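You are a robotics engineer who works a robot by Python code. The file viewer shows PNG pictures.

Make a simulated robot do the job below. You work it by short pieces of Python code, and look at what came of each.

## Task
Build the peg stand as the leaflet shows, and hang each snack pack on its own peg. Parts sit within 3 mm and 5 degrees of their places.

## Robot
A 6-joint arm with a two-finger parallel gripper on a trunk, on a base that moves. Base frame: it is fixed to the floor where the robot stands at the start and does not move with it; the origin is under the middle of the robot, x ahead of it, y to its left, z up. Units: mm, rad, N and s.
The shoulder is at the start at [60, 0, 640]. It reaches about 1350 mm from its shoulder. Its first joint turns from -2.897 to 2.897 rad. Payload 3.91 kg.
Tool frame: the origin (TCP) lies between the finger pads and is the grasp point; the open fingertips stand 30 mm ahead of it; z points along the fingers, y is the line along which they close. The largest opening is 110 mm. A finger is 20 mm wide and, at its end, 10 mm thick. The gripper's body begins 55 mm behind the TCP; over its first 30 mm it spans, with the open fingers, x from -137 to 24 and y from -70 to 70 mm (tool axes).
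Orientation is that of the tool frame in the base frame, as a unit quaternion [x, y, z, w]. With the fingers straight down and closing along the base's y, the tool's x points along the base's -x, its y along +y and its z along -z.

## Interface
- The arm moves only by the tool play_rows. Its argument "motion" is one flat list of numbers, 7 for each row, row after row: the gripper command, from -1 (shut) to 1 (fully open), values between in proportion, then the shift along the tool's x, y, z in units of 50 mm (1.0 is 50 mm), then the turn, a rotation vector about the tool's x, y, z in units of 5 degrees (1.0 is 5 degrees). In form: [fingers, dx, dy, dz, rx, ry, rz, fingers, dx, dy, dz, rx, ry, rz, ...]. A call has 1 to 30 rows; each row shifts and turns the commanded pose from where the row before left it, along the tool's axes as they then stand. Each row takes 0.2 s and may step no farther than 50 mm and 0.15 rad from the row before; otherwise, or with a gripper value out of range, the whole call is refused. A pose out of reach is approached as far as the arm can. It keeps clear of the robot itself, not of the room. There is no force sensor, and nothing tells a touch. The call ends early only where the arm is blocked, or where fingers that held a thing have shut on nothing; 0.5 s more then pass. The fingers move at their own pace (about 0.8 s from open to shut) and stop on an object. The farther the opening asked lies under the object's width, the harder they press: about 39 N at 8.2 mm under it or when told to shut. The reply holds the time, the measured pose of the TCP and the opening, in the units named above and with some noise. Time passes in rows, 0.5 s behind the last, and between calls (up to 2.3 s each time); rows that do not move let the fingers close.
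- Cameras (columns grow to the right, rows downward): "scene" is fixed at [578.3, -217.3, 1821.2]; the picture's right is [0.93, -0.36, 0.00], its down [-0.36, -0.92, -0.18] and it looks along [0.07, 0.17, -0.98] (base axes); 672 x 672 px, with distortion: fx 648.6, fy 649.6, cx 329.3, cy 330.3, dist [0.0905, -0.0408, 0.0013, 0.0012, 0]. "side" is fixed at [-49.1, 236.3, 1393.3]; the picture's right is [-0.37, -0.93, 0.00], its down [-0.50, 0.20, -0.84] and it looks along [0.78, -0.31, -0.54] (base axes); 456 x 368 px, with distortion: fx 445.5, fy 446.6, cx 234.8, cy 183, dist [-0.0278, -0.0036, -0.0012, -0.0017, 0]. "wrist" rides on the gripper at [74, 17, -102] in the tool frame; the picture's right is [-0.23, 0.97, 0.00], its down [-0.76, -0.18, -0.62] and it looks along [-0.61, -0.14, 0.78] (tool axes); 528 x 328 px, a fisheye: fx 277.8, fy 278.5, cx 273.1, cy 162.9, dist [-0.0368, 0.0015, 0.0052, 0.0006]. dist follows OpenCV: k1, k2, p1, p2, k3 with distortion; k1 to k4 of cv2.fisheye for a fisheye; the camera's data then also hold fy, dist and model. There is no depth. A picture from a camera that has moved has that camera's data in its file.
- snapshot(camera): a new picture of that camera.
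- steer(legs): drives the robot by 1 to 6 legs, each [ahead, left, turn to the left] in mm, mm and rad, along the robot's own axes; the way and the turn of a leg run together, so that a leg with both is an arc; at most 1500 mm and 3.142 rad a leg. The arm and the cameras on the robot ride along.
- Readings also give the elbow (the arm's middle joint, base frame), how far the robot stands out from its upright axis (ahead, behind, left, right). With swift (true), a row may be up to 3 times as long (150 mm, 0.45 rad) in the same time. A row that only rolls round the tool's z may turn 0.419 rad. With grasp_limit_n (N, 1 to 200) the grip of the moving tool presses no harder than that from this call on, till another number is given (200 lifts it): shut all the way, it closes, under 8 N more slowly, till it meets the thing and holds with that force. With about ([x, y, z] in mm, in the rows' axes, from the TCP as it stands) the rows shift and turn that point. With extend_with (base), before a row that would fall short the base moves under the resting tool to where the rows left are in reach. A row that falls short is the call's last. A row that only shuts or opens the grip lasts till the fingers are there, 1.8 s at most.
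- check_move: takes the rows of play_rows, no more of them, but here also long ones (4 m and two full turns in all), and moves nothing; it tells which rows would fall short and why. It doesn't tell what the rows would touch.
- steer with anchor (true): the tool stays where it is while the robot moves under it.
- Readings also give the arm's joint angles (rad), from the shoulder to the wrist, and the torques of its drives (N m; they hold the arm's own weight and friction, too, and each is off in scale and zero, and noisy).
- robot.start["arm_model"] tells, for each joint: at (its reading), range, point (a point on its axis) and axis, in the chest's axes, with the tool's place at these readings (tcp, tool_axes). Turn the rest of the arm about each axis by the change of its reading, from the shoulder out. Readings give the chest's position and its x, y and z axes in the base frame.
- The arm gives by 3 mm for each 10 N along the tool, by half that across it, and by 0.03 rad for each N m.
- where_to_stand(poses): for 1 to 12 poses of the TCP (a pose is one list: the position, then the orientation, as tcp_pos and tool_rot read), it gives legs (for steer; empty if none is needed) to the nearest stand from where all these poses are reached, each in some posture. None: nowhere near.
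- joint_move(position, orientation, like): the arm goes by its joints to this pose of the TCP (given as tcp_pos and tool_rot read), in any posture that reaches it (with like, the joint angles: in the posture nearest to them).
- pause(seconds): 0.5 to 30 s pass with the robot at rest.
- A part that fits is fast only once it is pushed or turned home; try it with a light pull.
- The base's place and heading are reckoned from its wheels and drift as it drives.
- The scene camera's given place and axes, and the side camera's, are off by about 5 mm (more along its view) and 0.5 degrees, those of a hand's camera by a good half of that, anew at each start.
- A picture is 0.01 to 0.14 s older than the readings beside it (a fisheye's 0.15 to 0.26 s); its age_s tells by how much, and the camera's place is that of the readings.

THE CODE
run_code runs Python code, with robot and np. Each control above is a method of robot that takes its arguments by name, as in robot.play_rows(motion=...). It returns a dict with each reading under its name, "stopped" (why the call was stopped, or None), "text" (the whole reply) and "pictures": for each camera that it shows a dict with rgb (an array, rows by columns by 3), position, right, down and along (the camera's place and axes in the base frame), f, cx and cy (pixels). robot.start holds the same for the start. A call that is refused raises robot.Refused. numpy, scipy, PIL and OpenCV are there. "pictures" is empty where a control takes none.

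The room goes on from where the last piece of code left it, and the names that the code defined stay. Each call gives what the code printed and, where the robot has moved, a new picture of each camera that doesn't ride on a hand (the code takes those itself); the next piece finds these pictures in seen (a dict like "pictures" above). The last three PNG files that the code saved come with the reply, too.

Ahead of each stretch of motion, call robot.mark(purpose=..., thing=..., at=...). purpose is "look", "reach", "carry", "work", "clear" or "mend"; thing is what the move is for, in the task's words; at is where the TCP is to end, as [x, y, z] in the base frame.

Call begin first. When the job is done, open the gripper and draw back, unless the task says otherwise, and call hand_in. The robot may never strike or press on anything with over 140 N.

Request:
begin()

```text
The code runs in /workdir/runs/start0.
time_s: 0.0
tcp_pos: [564.8, -218.6, 1146.2]
tool_rot: [0.0, 1.0, -0.001, -0.001]
gripper_width: 110.4
joint angles: [0.41, -0.059, 0.0, 1.497, 0.0, 1.703, -0.41]
joint torques: [0.04, -19.17, 0.62, -19.23, 0.06, -0.05, 0.06]
elbow: [74.8, -2.3, 1237.9]
robot x, y, heading: [-1.5, 2.0, 0.0]
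stands out: [704.0, 305.0, 305.0, 305.0]
chest position: [61.6, -0.3, 640.5]
chest axes: [[1.0, 0.0, -0.0026], [0.0, 1.0, 0.0007], [0.0026, -0.0007, 1.0]]
at 0 s; pictures: scene, side
```

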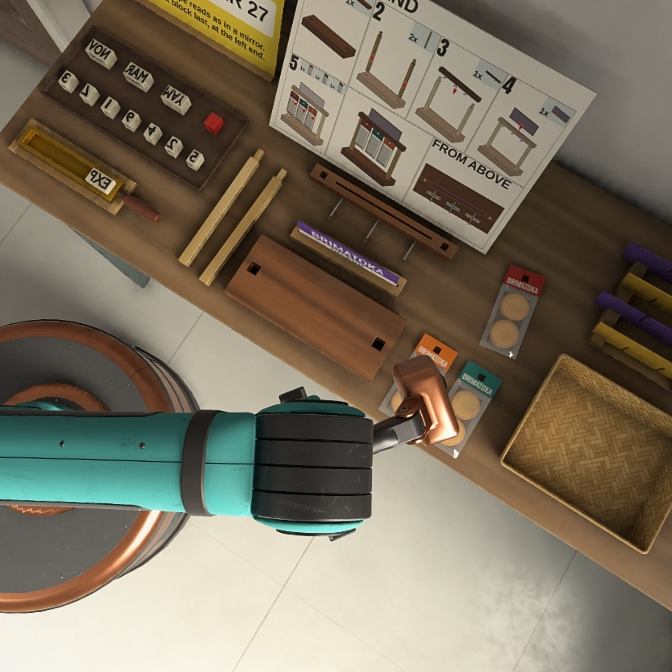

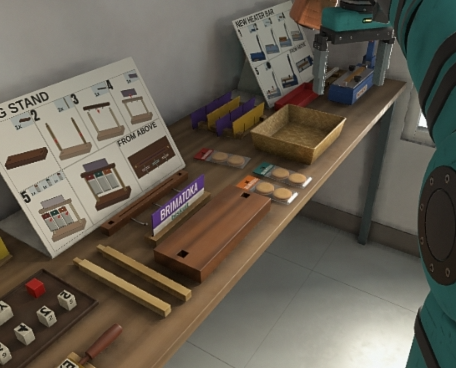

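```python
import numpy as np, cv2, json
from PIL import Image
s=robot.start
print({k:v for k,v in s.items() if k not in('pictures',)})
for k,p in s['pictures'].items():
    print(k,{a:b for a,b in p.items() if a!='rgb'})
def crop(im,x0,y0,x1,y1,sc,name):
    I=Image.fromarray(im).crop((x0,y0,x1,y1)).resize((int((x1-x0)*sc),int((y1-y0)*sc)),Image.LANCZOS); I.save(name)
crop(s['pictures']['scene']['rgb'],260,0,610,270,4,'a.png')
crop(s['pictures']['side']['rgb'],0,50,240,270,5,'b.png')
w=robot.snapshot(camera='wrist')
print(w['text'])
print({a:b for a,b in w['pictures']['wrist'].items() if a!='rgb'})
crop(w['pictures']['wrist']['rgb'],0,0,528,328,2,'c.png')
```

```text
{'stopped': None, 'text': 'time_s: 0.0\ntcp_pos: [564.8, -218.6, 1146.2]\ntool_rot: [0.0, 1.0, -0.001, -0.001]\ngripper_width: 110.4\njoint angles: [0.41, -0.059, 0.0, 1.497, 0.0, 1.703, -0.41]\njoint torques: [0.04, -19.17, 0.62, -19.23, 0.06, -0.05, 0.06]\nelbow: [74.8, -2.3, 1237.9]\nrobot x, y, heading: [-1.5, 2.0, 0.0]\nstands out: [704.0, 305.0, 305.0, 305.0]\nchest position: [61.6, -0.3, 640.5]\nchest axes: [[1.0, 0.0, -0.0026], [0.0, 1.0, 0.0007], [0.0026, -0.0007, 1.0]]', 'time_s': 0.0, 'tcp_pos': [564.8, -218.6, 1146.2], 'tool_rot': [0.0, 1.0, -0.001, -0.001], 'gripper_width': 110.4, 'joint angles': [0.41, -0.059, 0.0, 1.497, 0.0, 1.703, -0.41], 'joint torques': [0.04, -19.17, 0.62, -19.23, 0.06, -0.05, 0.06], 'elbow': [74.8, -2.3, 1237.9], 'robot x, y, heading': [-1.5, 2.0, 0.0], 'stands out': [704.0, 305.0, 305.0, 305.0], 'chest position': [61.6, -0.3, 640.5], 'chest axes': [[1.0, 0.0, -0.0026], [0.0, 1.0, 0.0007], [0.0026, -0.0007, 1.0]], 'arm_model': {'at': [0.41033, -0.05952, 0.0, 1.49697, 0.00052, 1.70274, -0.41033], 'range': [[-2.86234, 2.86234], [-1.46608, 2.05949], [0.0, 0.0], [0.03491, 2.56563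], [-2.86234, 2.86234], [-2.00713, 2.00713], [-3.00197, 3.00197]], 'point': [[-1.3, 0.3, -149.3], [-1.6, 0.4, 0.7], [-11.8, 4.8, 178.2], [6.8, -3.5, 595.2], [160.1, -70.2, 664.8], [498.2, -217.3, 715.2], [498.5, -217.4, 645.2]], 'axis': [[0.0026, -0.0007, -1.0], [0.3989, 0.917, 0.0004], [0.0, 0.0, 0.0], [0.3989, 0.917, 0.0004], [0.9085, -0.3953, 0.1356], [0.3989, 0.917, 0.0009], [0.004, -0.0007, -1.0]], 'slides': [False, False, False, False, False, False, False], 'tcp': [499.0, -217.4, 510.2], 'tool_axes': [[-1.0, 0.0, -0.004], [0.0, 1.0, -0.0007], [0.004, -0.0007, -1.0]]}}
scene {'position': array([ 578.3, -217.3, 1821.2]), 'right': array([ 0.9313, -0.3643,  0.    ]), 'down': array([-0.3581, -0.9155, -0.1834]), 'along': array([ 0.0668,  0.1708, -0.983 ]), 'f': 648.6, 'cx': 329.3, 'cy': 330.3, 'fy': 649.6, 'dist': array([ 0.0905, -0.0408,  0.0013,  0.0012,  0.    ]), 'model': 'radial', 'age_s': 0.054}
wrist {'position': array([ 491. , -202.6, 1248.7]), 'right': array([ 2.277e-01,  9.737e-01, -1.000e-04]), 'down': array([ 0.763 , -0.1783,  0.6214]), 'along': array([ 0.605 , -0.1416, -0.7835]), 'f': 277.8, 'cx': 273.1, 'cy': 162.9, 'fy': 278.5, 'dist': array([-0.0368,  0.0015,  0.0052,  0.0006]), 'model': 'fisheye', 'age_s': 0.233}
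side {'position': array([ -49.1,  236.3, 1393.3]), 'right': array([-0.366 , -0.9306,  0.    ]), 'down': array([-0.5043,  0.1984, -0.8404]), 'along': array([ 0.7821, -0.3076, -0.542 ]), 'f': 445.5, 'cx': 234.8, 'cy': 183.0, 'fy': 446.6, 'dist': array([-0.0278, -0.0036, -0.0012, -0.0017,  0.    ]), 'model': 'radial', 'age_s': 0.107}
taken
{'position': array([ 491. , -202.6, 1248.7]), 'right': array([ 2.277e-01,  9.737e-01, -1.000e-04]), 'down': array([ 0.763 , -0.1783,  0.6214]), 'along': array([ 0.605 , -0.1416, -0.7835]), 'f': 277.8, 'cx': 273.1, 'cy': 162.9, 'fy': 278.5, 'dist': array([-0.0368,  0.0015,  0.0052,  0.0006]), 'model': 'fisheye', 'age_s': 0.233}
at 0 s; pictures: a.png, b.png, c.png
```

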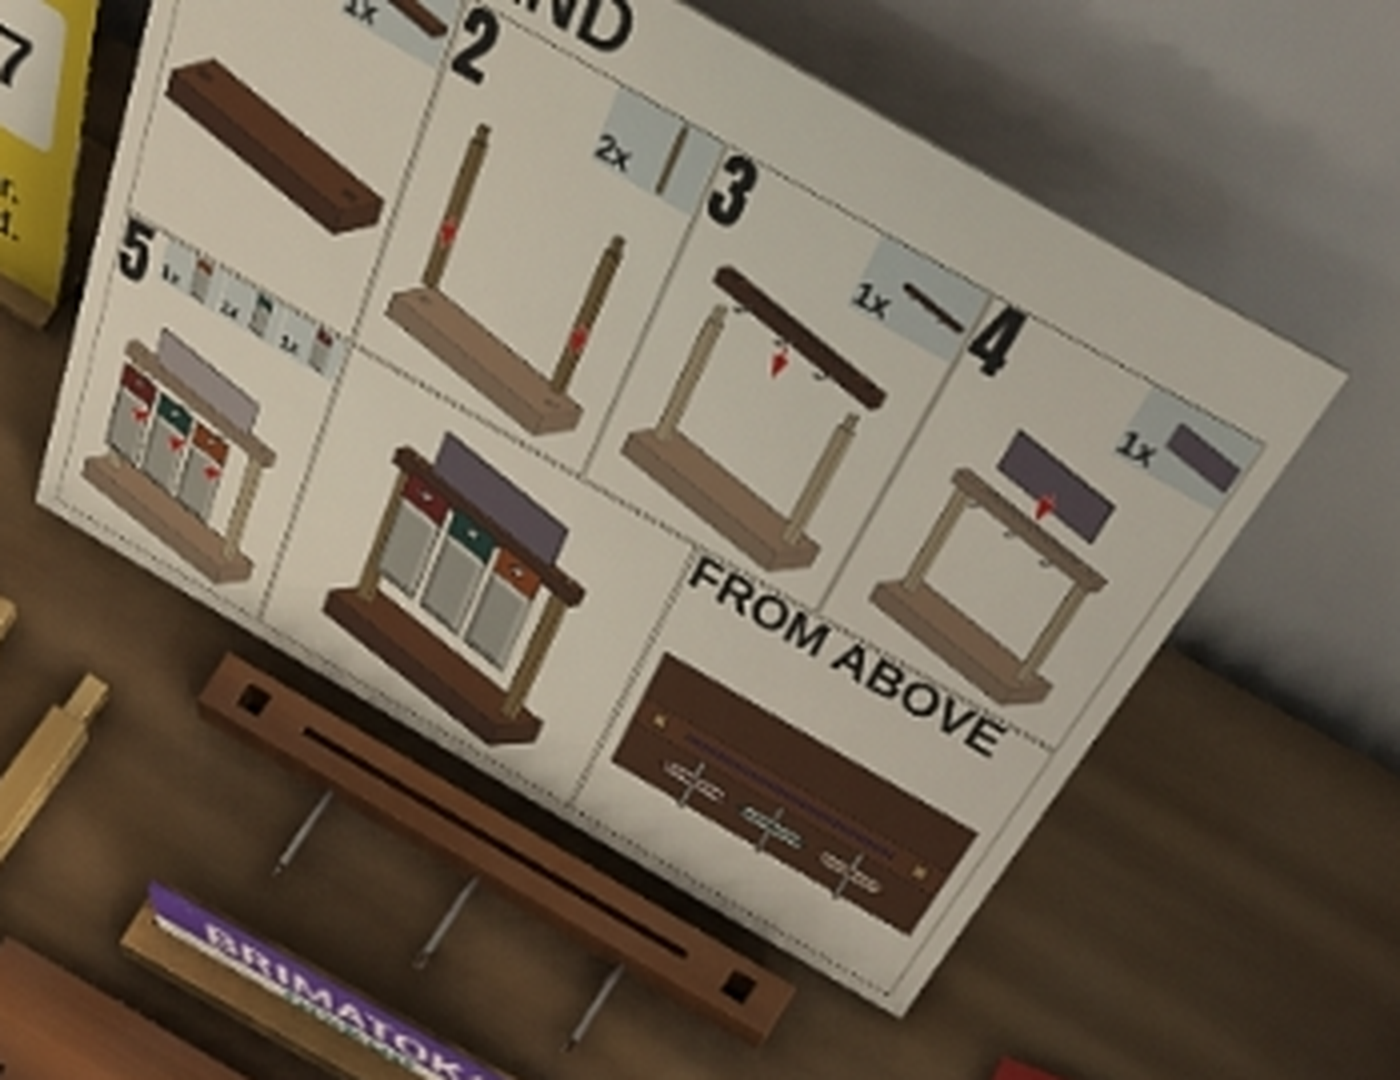

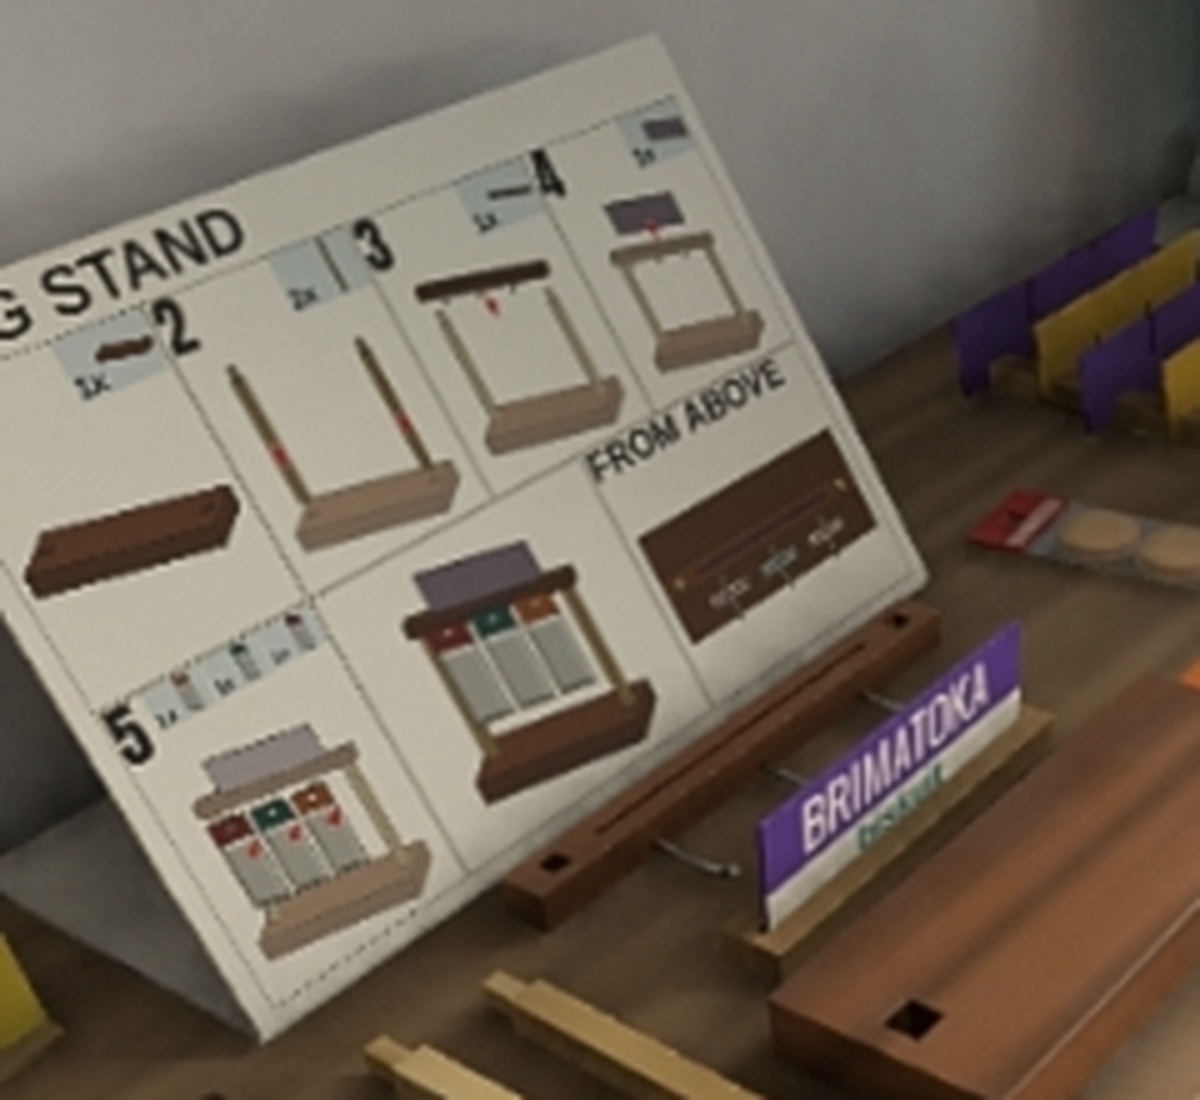

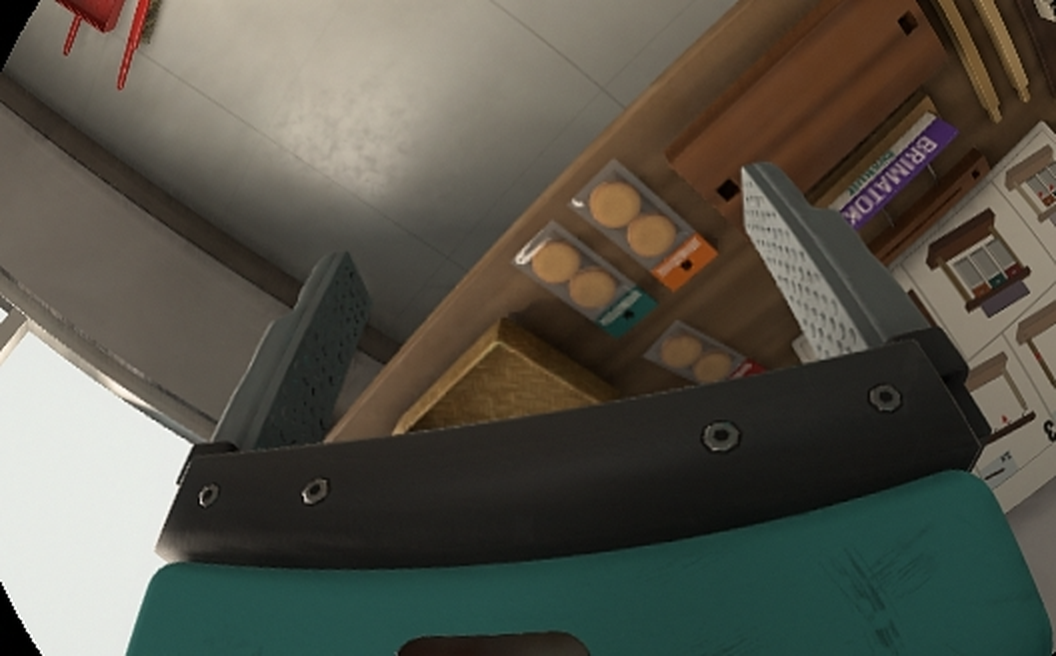

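```python
P0=dict(s['pictures']); P0['wrist']=w['pictures']['wrist']
from scipy.spatial.transform import Rotation as Rot
from scipy.optimize import least_squares
def Kof(c): return np.array([[c['f'],0,c['cx']],[0,c['fy'],c['cy']],[0,0,1.]])
def Rof(c): return np.array([c['right'],c['down'],c['along']])
def ray(c,uv):
    uv=np.array(uv,float).reshape(-1,1,2)
    if c['model']=='fisheye': n=cv2.fisheye.undistortPoints(uv,Kof(c),np.array(c['dist']))
    else: n=cv2.undistortPoints(uv,Kof(c),np.array(c['dist']))
    n=n.reshape(-1,2); d=np.c_[n,np.ones(len(n))]@Rof(c)
    return d/np.linalg.norm(d,axis=1)[:,None]
def proj(c,X):
    X=np.array(X,float).reshape(-1,3); Xc=(X-c['position'])@Rof(c).T
    if c['model']=='fisheye':
        r=np.hypot(Xc[:,0],Xc[:,1]); th=np.arctan2(r,Xc[:,2]); k=c['dist']
        td=th*(1+k[0]*th**2+k[1]*th**4+k[2]*th**6+k[3]*th**8)
        sc=td/np.maximum(r,1e-9)
        return np.c_[c['f']*Xc[:,0]*sc+c['cx'],c['fy']*Xc[:,1]*sc+c['cy']]
    return cv2.projectPoints(Xc,np.zeros(3),np.zeros(3),Kof(c),np.array(c['dist']))[0].reshape(-1,2)
def onz(c,uv,z):
    d=ray(c,uv); t=(z-c['position'][2])/d[:,2]; return c['position']+d*t[:,None]
def tri(obs):
    A=np.zeros((3,3));b=np.zeros(3);L=[]
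    for c,uv in obs:
        d=ray(c,uv)[0];M=np.eye(3)-np.outer(d,d);A+=M;b+=M@c['position'];L.append((M,c['position']))
    X=np.linalg.solve(A,b); return X,[float(np.linalg.norm(M@(X-p))) for M,p in L]
from PIL import ImageDraw
def zoom(c,x0,y0,x1,y1,sc,name,pts=None,lines=None,grid=10,gamma=1.0):
    im=c['rgb'] if isinstance(c,dict) else c
    im=np.clip(255*(np.asarray(im,float)/255)**gamma,0,255).astype(np.uint8)
    I=Image.fromarray(im).crop((x0,y0,x1,y1)).resize((int((x1-x0)*sc),int((y1-y0)*sc)),Image.BICUBIC)
    D=ImageDraw.Draw(I)
    f=lambda u,v:((u-x0+.5)*sc,(v-y0+.5)*sc)
    if grid:
        for u in range((x0//grid+1)*grid,x1,grid):
            X,_=f(u,0); D.line([X,0,X,8],fill=(255,255,0)); D.text((X+2,8),str(u),fill=(255,255,0))
        for v in range((y0//grid+1)*grid,y1,grid):
            _,Y=f(0,v); D.line([0,Y,8,Y],fill=(255,255,0)); D.text((10,Y-5),str(v),fill=(255,255,0))
    if pts is not None:
        for u,v in pts:
            X,Y=f(u,v); D.line([X-5,Y,X+5,Y],fill=(0,255,255)); D.line([X,Y-5,X,Y+5],fill=(0,255,255))
    if lines is not None:
        for l in lines: D.line([f(u,v) for u,v in l],fill=(0,255,0))
    I.save(name)
np.set_printoptions(precision=2,suppress=True,linewidth=150)
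def avg(cam,n=8):
    L=[robot.snapshot(camera=cam)['pictures'][cam] for i in range(n)]
    c=dict(L[-1]); c['rgb']=np.mean([l['rgb'].astype(float) for l in L],0)
    for k in('position','right','down','along'): c[k]=np.mean([l[k] for l in L],0)
    return c
S0=avg('scene');D0=avg('side');W0=avg('wrist')
zoom(S0,165,135,325,310,7,'a.png',gamma=.8)
zoom(S0,280,150,480,390,5,'b.png',gamma=.8)
zoom(D0,60,160,290,330,6,'c.png',gamma=.8)
```

```text
at 0 s; pictures: a.png, b.png, c.png
```

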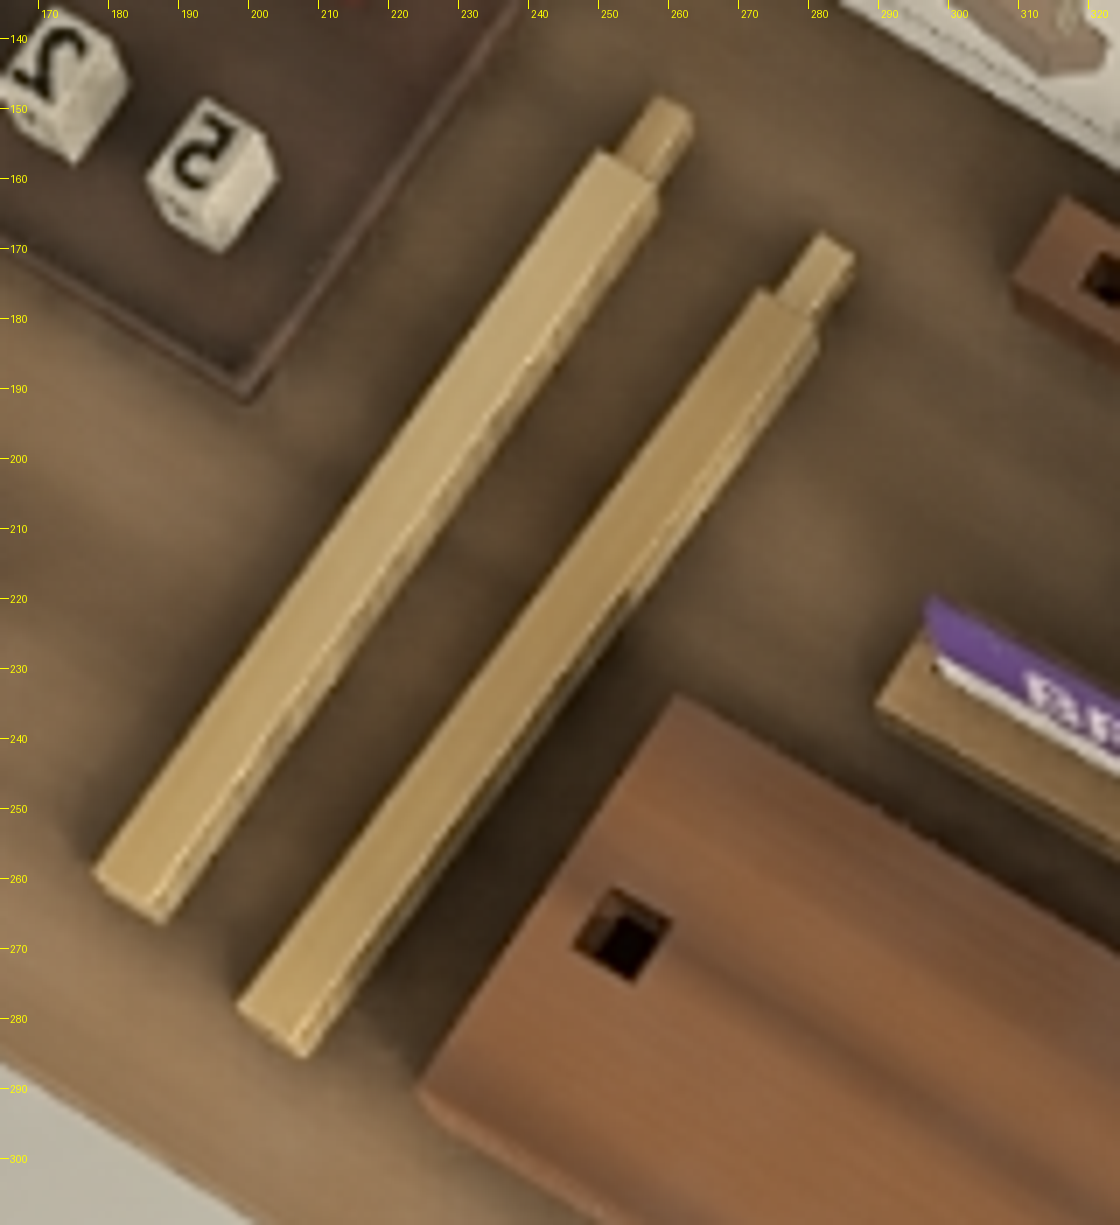

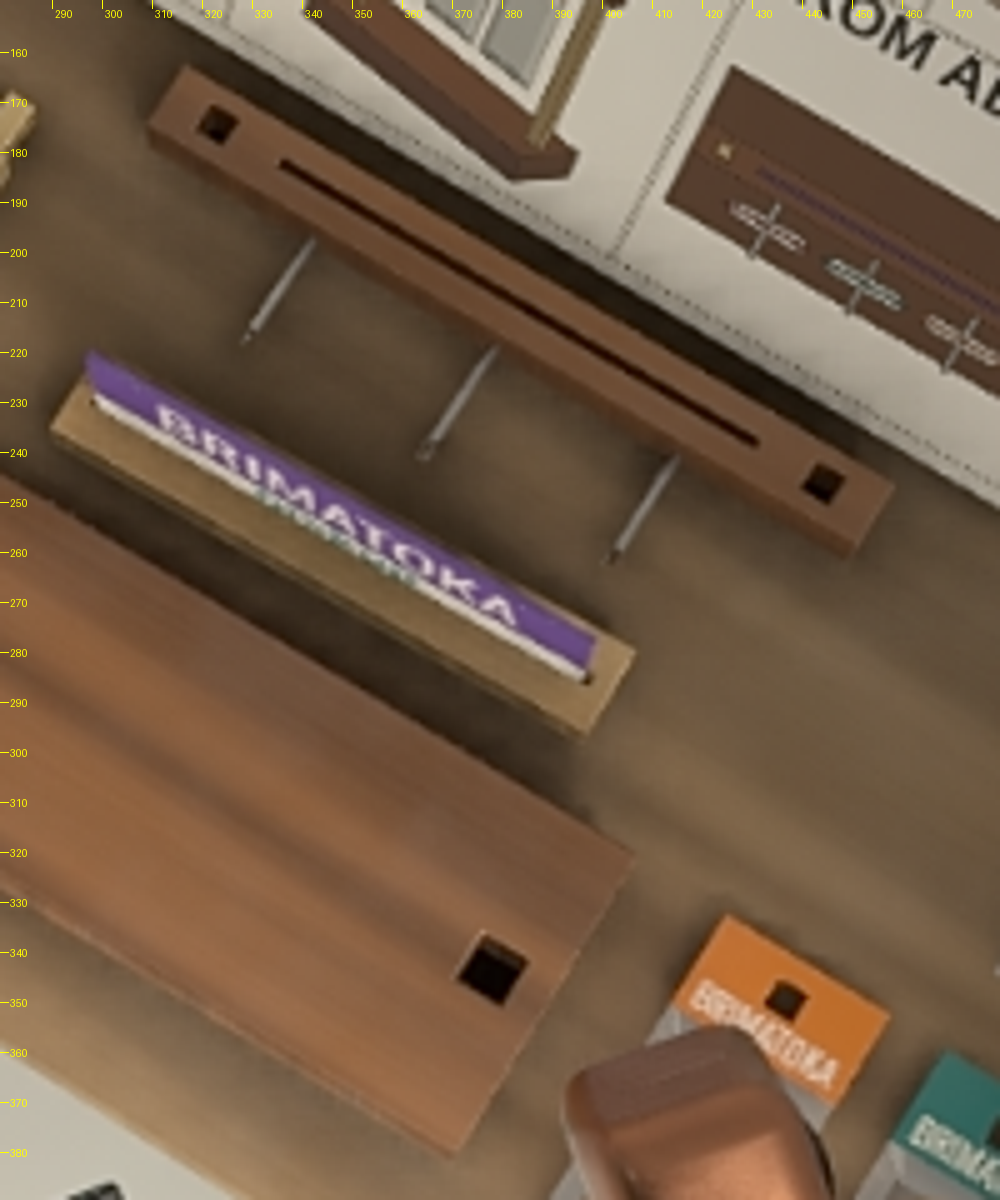

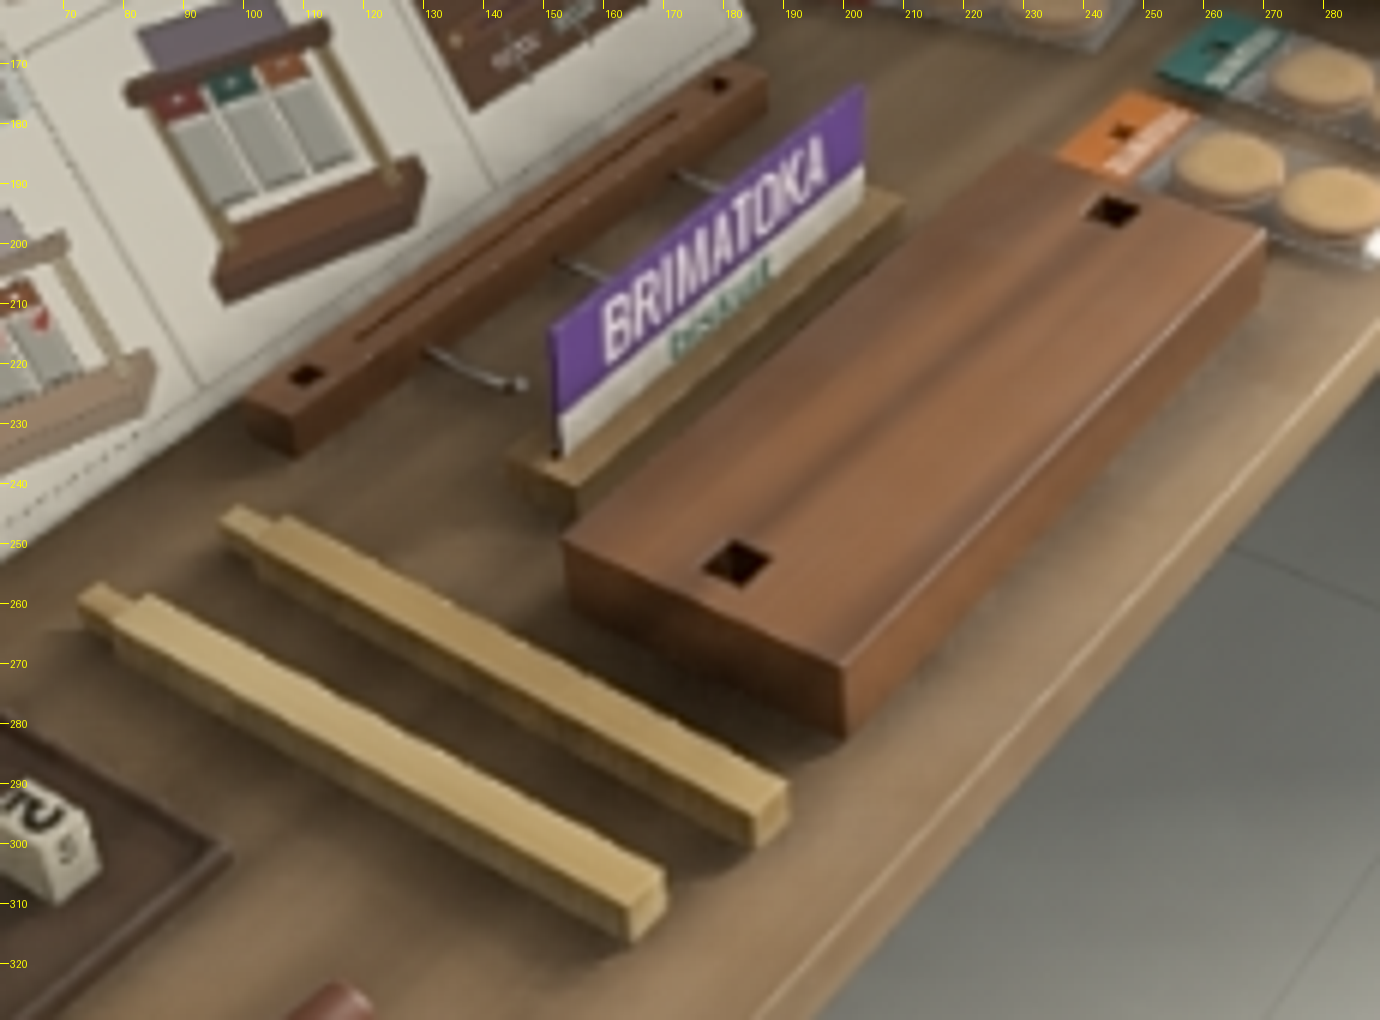

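```python
zoom(S0,370,250,560,470,5,'a.png',gamma=.8)
zoom(W0,240,0,528,200,5,'b.png',gamma=.8)
zoom(D0,180,0,420,220,6,'c.png',gamma=.7)
```

```text
at 0 s; pictures: a.png, b.png, c.png
```

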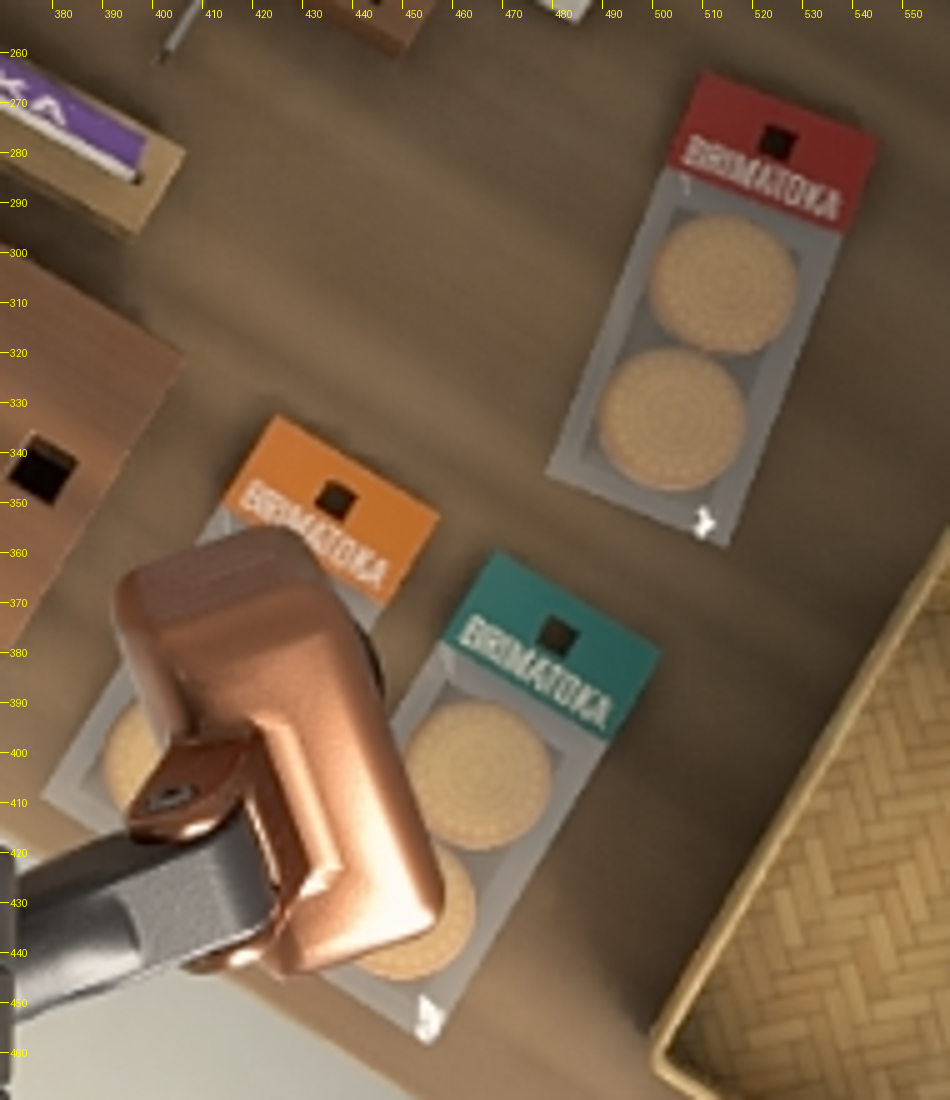

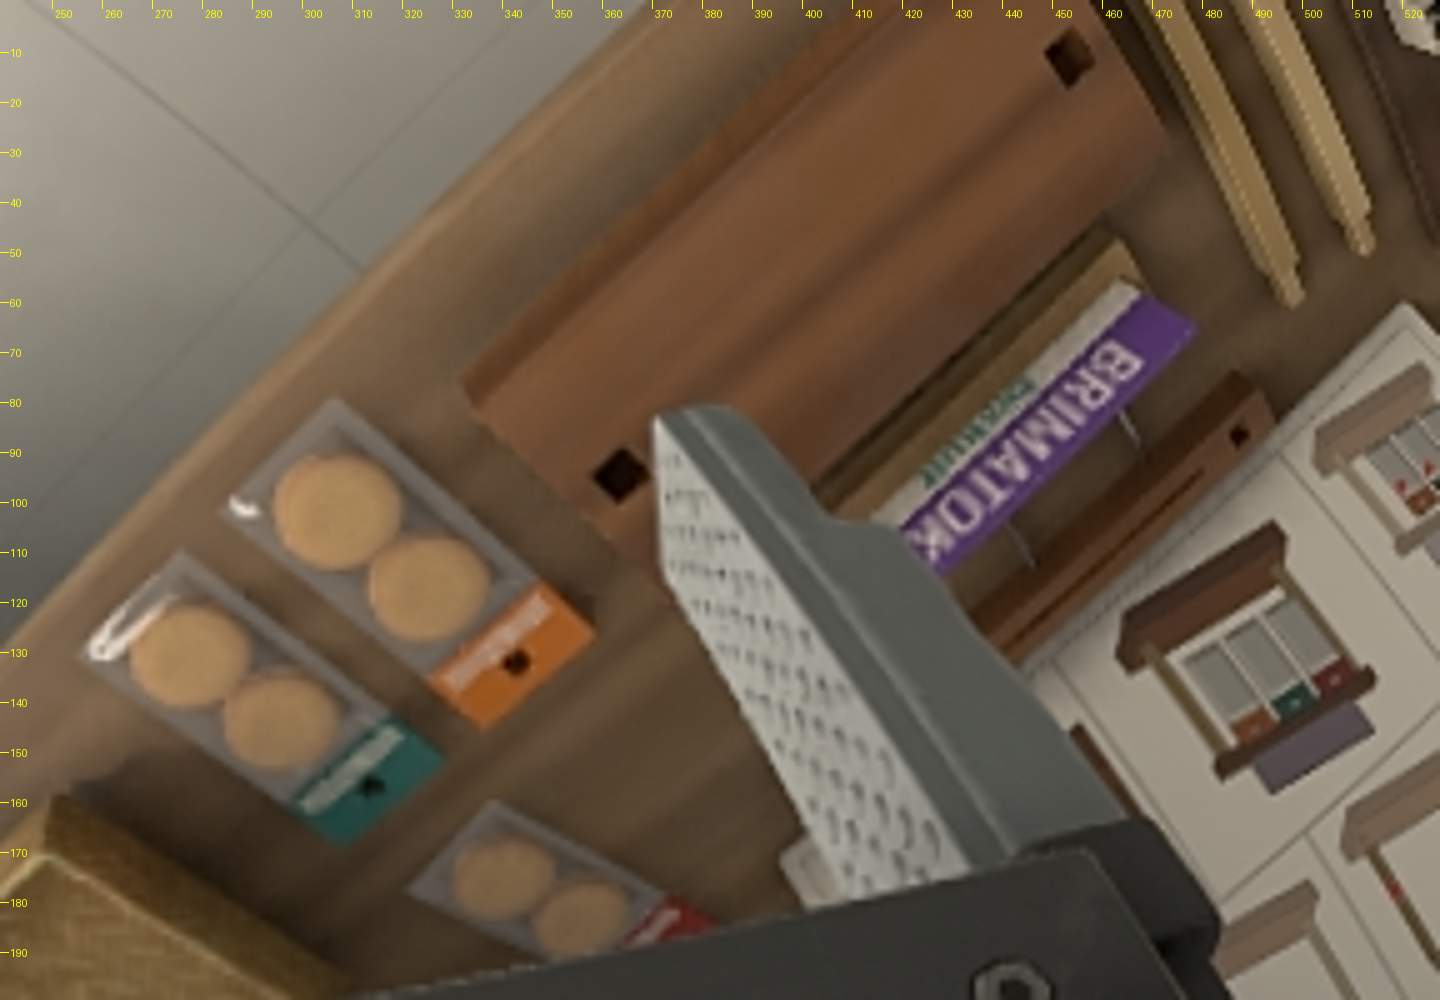

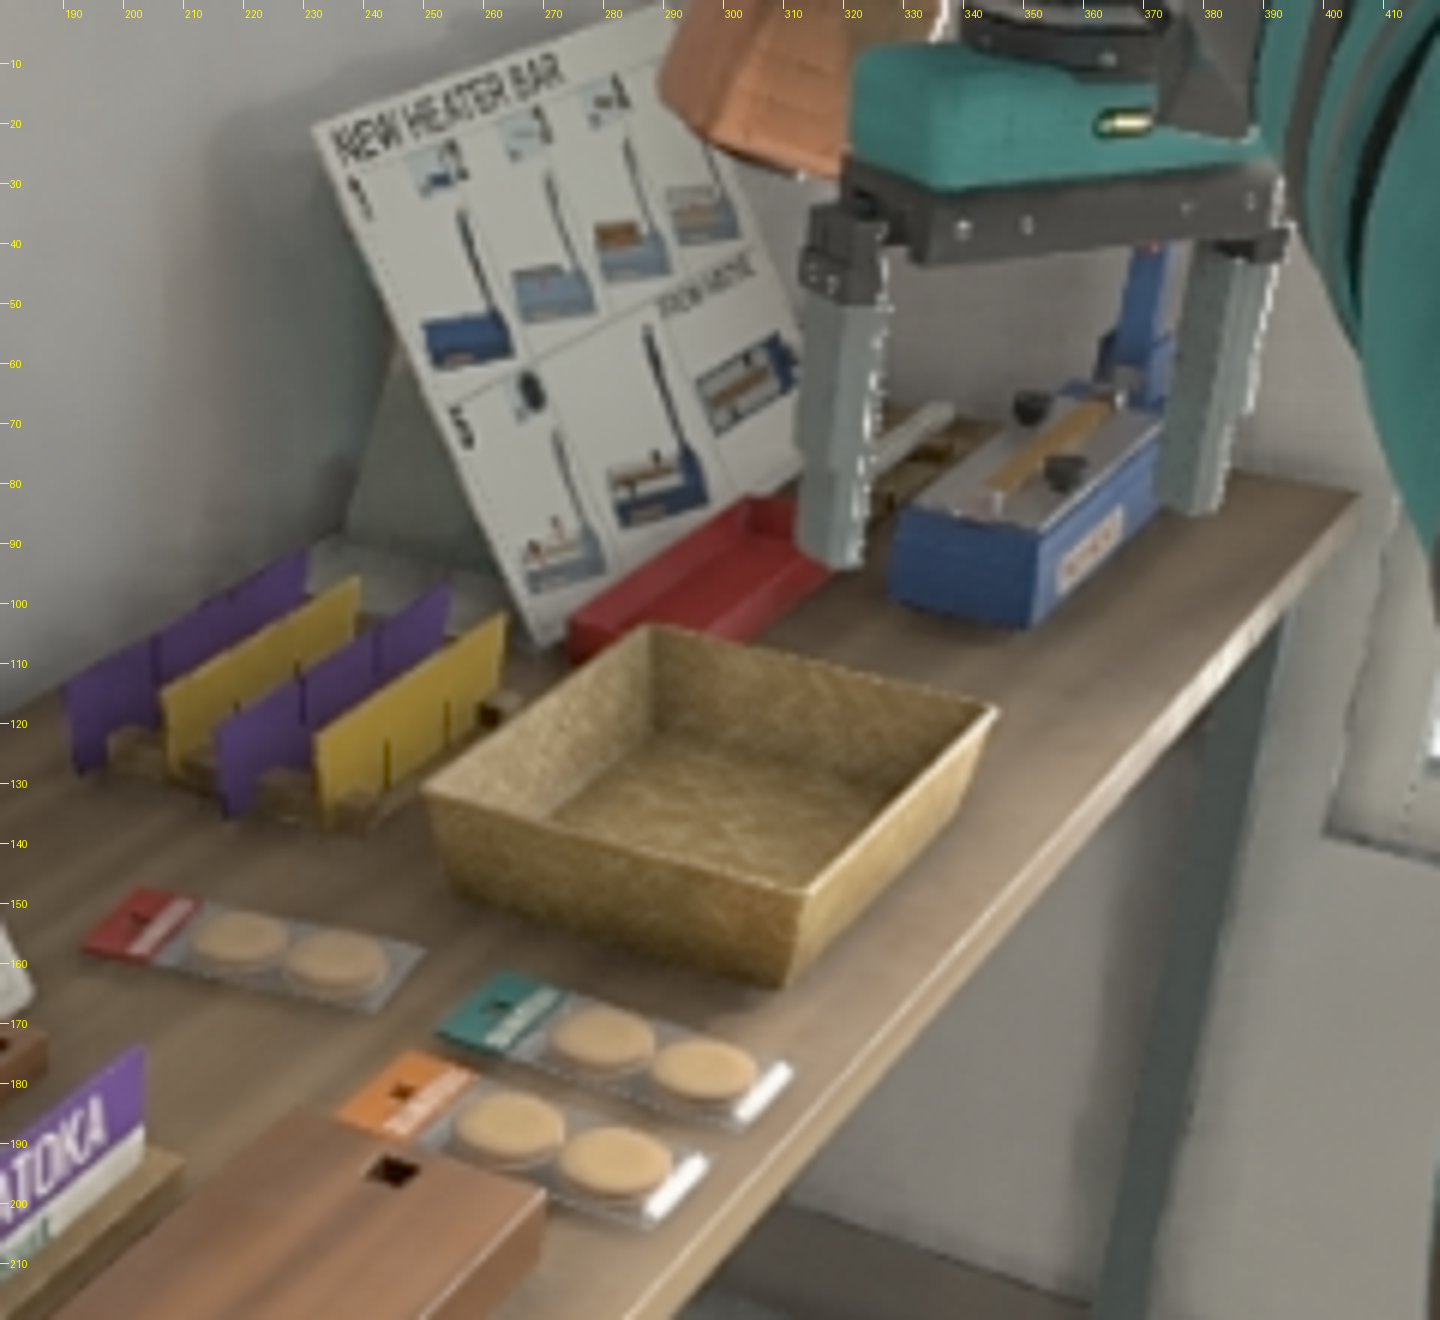

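```python
def cv(x0,y0,sc): return lambda X,Y:(X/sc+x0-.5,Y/sc+y0-.5)
a=cv(165,135,7);b=cv(280,150,5);c_=cv(60,160,6);w_=cv(240,0,5);a2=cv(370,250,5);c2=cv(180,0,6)
OBS={
'hL':[('S',a(623.5,934)),('D',c_(737,563)),('W0',w_(1070,59))],
'hR':[('S',b(493,969)),('D',c_(1113,211)),('W0',w_(621,475))],
'bBL':[('S',a(676,693)),('D',c_(564,541)),('W0',w_(1172,143))],
'bFL':[('S',a(417,1090)),('D',c_(843,667))],
'bFR':[('S',b(455,1150)),('D',c_(1266,232)),('W0',w_(473,408))],
'bBR':[('S',b(636,856)),('D',c_(1022,147))],
'barL':[('S',b(217,124)),('D',c_(307,376)),('W0',w_(1240,436))],
'barR':[('S',b(823,482)),('D',c_(718,84))],
'slotL':[('S',b(280,163)),('D',c_(357,338)),('W0',w_(1203,469))],
'slotR':[('S',b(759,444)),('D',c_(678,113))],
'barBL':[('S',b(186,65)),('D',c_(243,399))],
'barFL':[('S',b(148,120)),('D',c_(291,420))],
'peg1':[('S',b(246,341)),('D',c_(523,383))],
'signL':[('S',b(90,351)),('D',c_(553,327)),('W0',w_(1197,328))],
'signR':[('S',b(597,637)),('D',c_(863,85))],
'A1':[('S',a(93,872)),('D',c_(629,908))],
'A2':[('S',a(152,912)),('D',c_(665,873))],
'A3':[('S',a(598,150)),('D',c_(112,624))],
'A4':[('S',a(655,182)),('D',c_(148,594))],
'A5':[('S',a(658,94)),('D',c_(78,598))],
'A6':[('S',a(692,113)),('D',c_(101,581))],
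'B1':[('S',a(236,1007)),('D',c_(753,816))],
'B2':[('S',a(297,1045)),('D',c_(787,783))],
'B3':[('S',a(759,288)),('D',c_(254,541))],
'B4':[('S',a(815,322)),('D',c_(286,515))],
'B5':[('S',a(820,232)),('D',c_(219,519))],
'B6':[('S',a(855,254)),('D',c_(239,505))],
'oH':[('S',a2(336,500)),('D',c2(402,1091)),('W0',w_(516,662))],
'gH':[('S',a2(558,635)),('D',c2(499,1006)),('W0',w_(372,786))],
'rH':[('S',a2(777,142)),('D',c2(139,918))],
'oTL':[('S',a2(277,414)),('D',c2(336,1114)),('W0',w_(597,634))],
'oTR':[('S',a2(440,516)),('D',c2(408,1049)),('W0',w_(484,730))],
'oBL':[('S',a2(40,796)),('D',c2(653,1226)),('W0',w_(335,397))],
'gTL':[('S',a2(497,550)),('D',c2(434,1032)),('W0',w_(447,760))],
'gTR':[('S',a2(661,651)),('D',c2(503,970)),('W0',w_(342,846))],
'gBR':[('S',a2(432,1046)),('D',c2(796,1069)),('W0',w_(78,655))],
'rBL':[('S',a2(545,472)),('D',c2(376,1012)),('W0',w_(493,799))],
'rBR':[('S',a2(727,547)),('D',c2(427,950)),('W0',w_(407,888))],
'rTL':[('S',a2(703,70)),('D',c2(80,945))],
'rTR':[('S',a2(880,138)),('D',c2(143,886))],
}
CAM={'S':S0,'D':D0,'W0':W0}
for k,o in OBS.items():
    X,r=tri([(CAM[c],uv) for c,uv in o]); print(k,X,np.round(r,1))
```

```text
hL [571.12  93.95 827.88] [1.5 4.6 3.2]
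hR [709.66 -90.81 826.89] [0.8 4.4 3.7]
bBL [601.83 142.66 827.57] [1.1 3.9 2.9]
bFL [516.4   77.68 829.16] [3. 3.]
bFR [ 677.08 -139.05  826.13] [0.2 4.6 4.6]
bBR [764.5  -73.08 828.7 ] [1.7 1.7]
barL [732.79 205.08 815.37] [1.4 4.5 3.2]
barR [869.22  20.05 818.09] [2.1 2.1]
slotL [747.11 184.87 815.73] [1.5 5.2 3.9]
slotR [855.8   40.14 816.4 ] [2.5 2.5]
barBL [730.25 228.52 816.62] [2.2 2.2]
barFL [711.59 214.78 817.38] [2. 2.]
peg1 [715.13 135.16 808.38] [1.7 1.7]
signL [660.92 128.86 865.87] [0.7 4.5 3.9]
signR [772.26 -11.92 866.28] [1.3 1.3]
A1 [463.65 157.56 813.31] [2.9 2.9]
A2 [473.11 144.53 812.13] [3.3 3.3]
A3 [632.08 280.86 814.51] [2.9 2.9]
A4 [641.91 268.73 814.57] [3.1 3.1]
A5 [650.3  289.9  812.74] [3. 3.]
A6 [656.13 282.47 812.62] [2.9 2.9]
B1 [483.64 115.82 813.37] [3.2 3.2]
B2 [493.49 102.73 812.17] [3.2 3.2]
B3 [655.32 234.45 815.01] [2.6 2.6]
B4 [664.84 222.52 814.48] [3. 3.]
B5 [673.88 243.66 812.22] [2.7 2.7]
B6 [679.86 236.36 811.08] [3. 3.]
oH [ 795.72 -131.09  801.53] [0.8 4.6 4.3]
gH [ 842.85 -195.73  801.87] [0.5 4.2 4.2]
rH [971.58 -73.46 805.34] [2.2 2.2]
oTL [788.74 -98.6  802.45] [0.6 4.  3.6]
oTR [ 824.91 -146.91  801.35] [1.5 5.3 4.1]
oBL [ 672.89 -183.04  802.8 ] [0.7 4.3 3.7]
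gTL [ 837.54 -163.56  799.28] [1.2 4.5 3.7]
gTR [ 871.56 -211.79  800.99] [1.1 5.  4.6]
gBR [ 757.27 -295.95  797.86] [1.6 5.9 4.4]
rBL [ 861.62 -146.4   799.55] [1.2 4.2 3.6]
rBR [ 904.69 -188.64  798.13] [0.7 4.3 3.7]
rTL [960.41 -42.39 803.51] [2.5 2.5]
rTR [1002.35  -84.67  804.35] [1.5 1.5]
at 0 s; pictures: none, as the robot has not moved
```

```python
for i in range(4):
    r=robot.snapshot(camera='wrist'); p=r['pictures']['wrist']; print(list(r.keys()),p['position'],p['along']*1000,np.std(p['rgb']-W0['rgb']))
def adj(c,p):
    d=dict(c); R=Rot.from_rotvec(p[3:6]).as_matrix()
    d['position']=c['position']+p[:3]
    for k in('right','down','along'): d[k]=R@c[k]
    return d
names=list(OBS); X0=np.array([tri([(CAM[c],uv) for c,uv in OBS[k]])[0] for k in names])
def res(p):
    C={k:adj(CAM[k],p[6*i:6*i+6]) for i,k in enumerate(['S','D','W0'])}
    X=p[18:].reshape(-1,3); r=[]
    for k,x in zip(names,X):
        for c,uv in OBS[k]: r+=list((proj(C[c],x)[0]-uv)/.4)
    r+=list(p[:18]/np.array([4]*3+[.006]*3+[4]*3+[.006]*3+[2]*3+[.004]*3))
    return np.array(r)
sol=least_squares(res,np.r_[np.zeros(18),X0.ravel()],loss='soft_l1',x_scale='jac')
print(sol.x[:18].reshape(3,6)*[1,1,1,57.3,57.3,57.3],np.std(sol.fun)*.4)
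pS,pD,pW0=sol.x[:18].reshape(3,6)
PT=dict(zip(names,sol.x[18:].reshape(-1,3)))
TH=np.radians(36.9); U=np.array([np.sin(TH),-np.cos(TH),0]);V=np.array([np.cos(TH),np.sin(TH),0]);Z=np.array([0,0,1.])
T=np.array([U,V,Z]).T
for k in names: print(k,PT[k]@T)
zoom(S0,200,0,672,300,3,'a.png',gamma=.8,grid=20)
zoom(D0,0,30,300,368,4,'b.png',gamma=.8,grid=20)
```

```text
['stopped', 'text', 'taken', 'pictures'] [ 491.  -202.6 1248.7] [ 605.  -141.6 -783.5] 3.543382400406146
['stopped', 'text', 'taken', 'pictures'] [ 491.  -202.6 1248.7] [ 605.  -141.6 -783.5] 2.005828945947678
['stopped', 'text', 'taken', 'pictures'] [ 491.  -202.6 1248.7] [ 605.  -141.6 -783.5] 3.3179275560037444
['stopped', 'text', 'taken', 'pictures'] [ 491.  -202.6 1248.7] [ 605.  -141.6 -783.5] 1.2253657641979685
[[-0.2  -2.   -1.41  0.04  0.1  -0.2 ]
 [-2.54 -1.2   0.59 -0.49  0.16 -0.04]
 [ 0.61  0.79  0.19  0.02 -0.12  0.01]] 0.17103991128701942
hL [269.75 510.01 829.92]
hR [499.21 508.81 831.05]
bBL [249.36 563.77 829.33]
bFL [249.98 455.36 829.48]
bFR [518.05 454.18 830.27]
bBR [518.94 562.39 830.35]
barL [278.07 705.1  817.15]
barR [507.97 701.89 818.54]
slotL [302.76 704.2  817.74]
slotR [484.01 703.21 816.6 ]
barBL [258.32 717.46 814.98]
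barFL [258.02 694.27 815.91]
peg1 [323.55 648.99 807.74]
signL [295.78 602.49 867.72]
signR [474.96 605.88 867.06]
A1 [154.47 461.46 812.88]
A2 [170.59 461.12 811.81]
A3 [157.44 670.71 812.38]
A4 [173.08 671.19 812.52]
A5 [161.2  690.75 810.45]
A6 [170.64 690.89 810.44]
B1 [199.83 452.17 813.37]
B2 [216.21 452.12 812.3 ]
B3 [208.51 661.14 813.41]
B4 [223.81 661.45 812.92]
B5 [212.34 681.52 810.46]
B6 [221.81 681.83 809.34]
oH [582.32 552.8  806.34]
gH [661.66 551.63 806.98]
rH [643.68 726.64 806.72]
oTL [552.54 566.87 806.92]
oTR [612.24 565.91 806.71]
oBL [550.29 424.47 807.66]
gTL [632.87 566.2  804.69]
gTR [691.17 564.32 806.68]
gBR [689.9  423.32 803.87]
rBL [633.59 595.56 804.91]
rBR [693.04 604.65 803.3 ]
rTL [612.41 736.43 804.52]
rTR [670.9  744.65 805.85]
at 0 s; pictures: a.png, b.png
```

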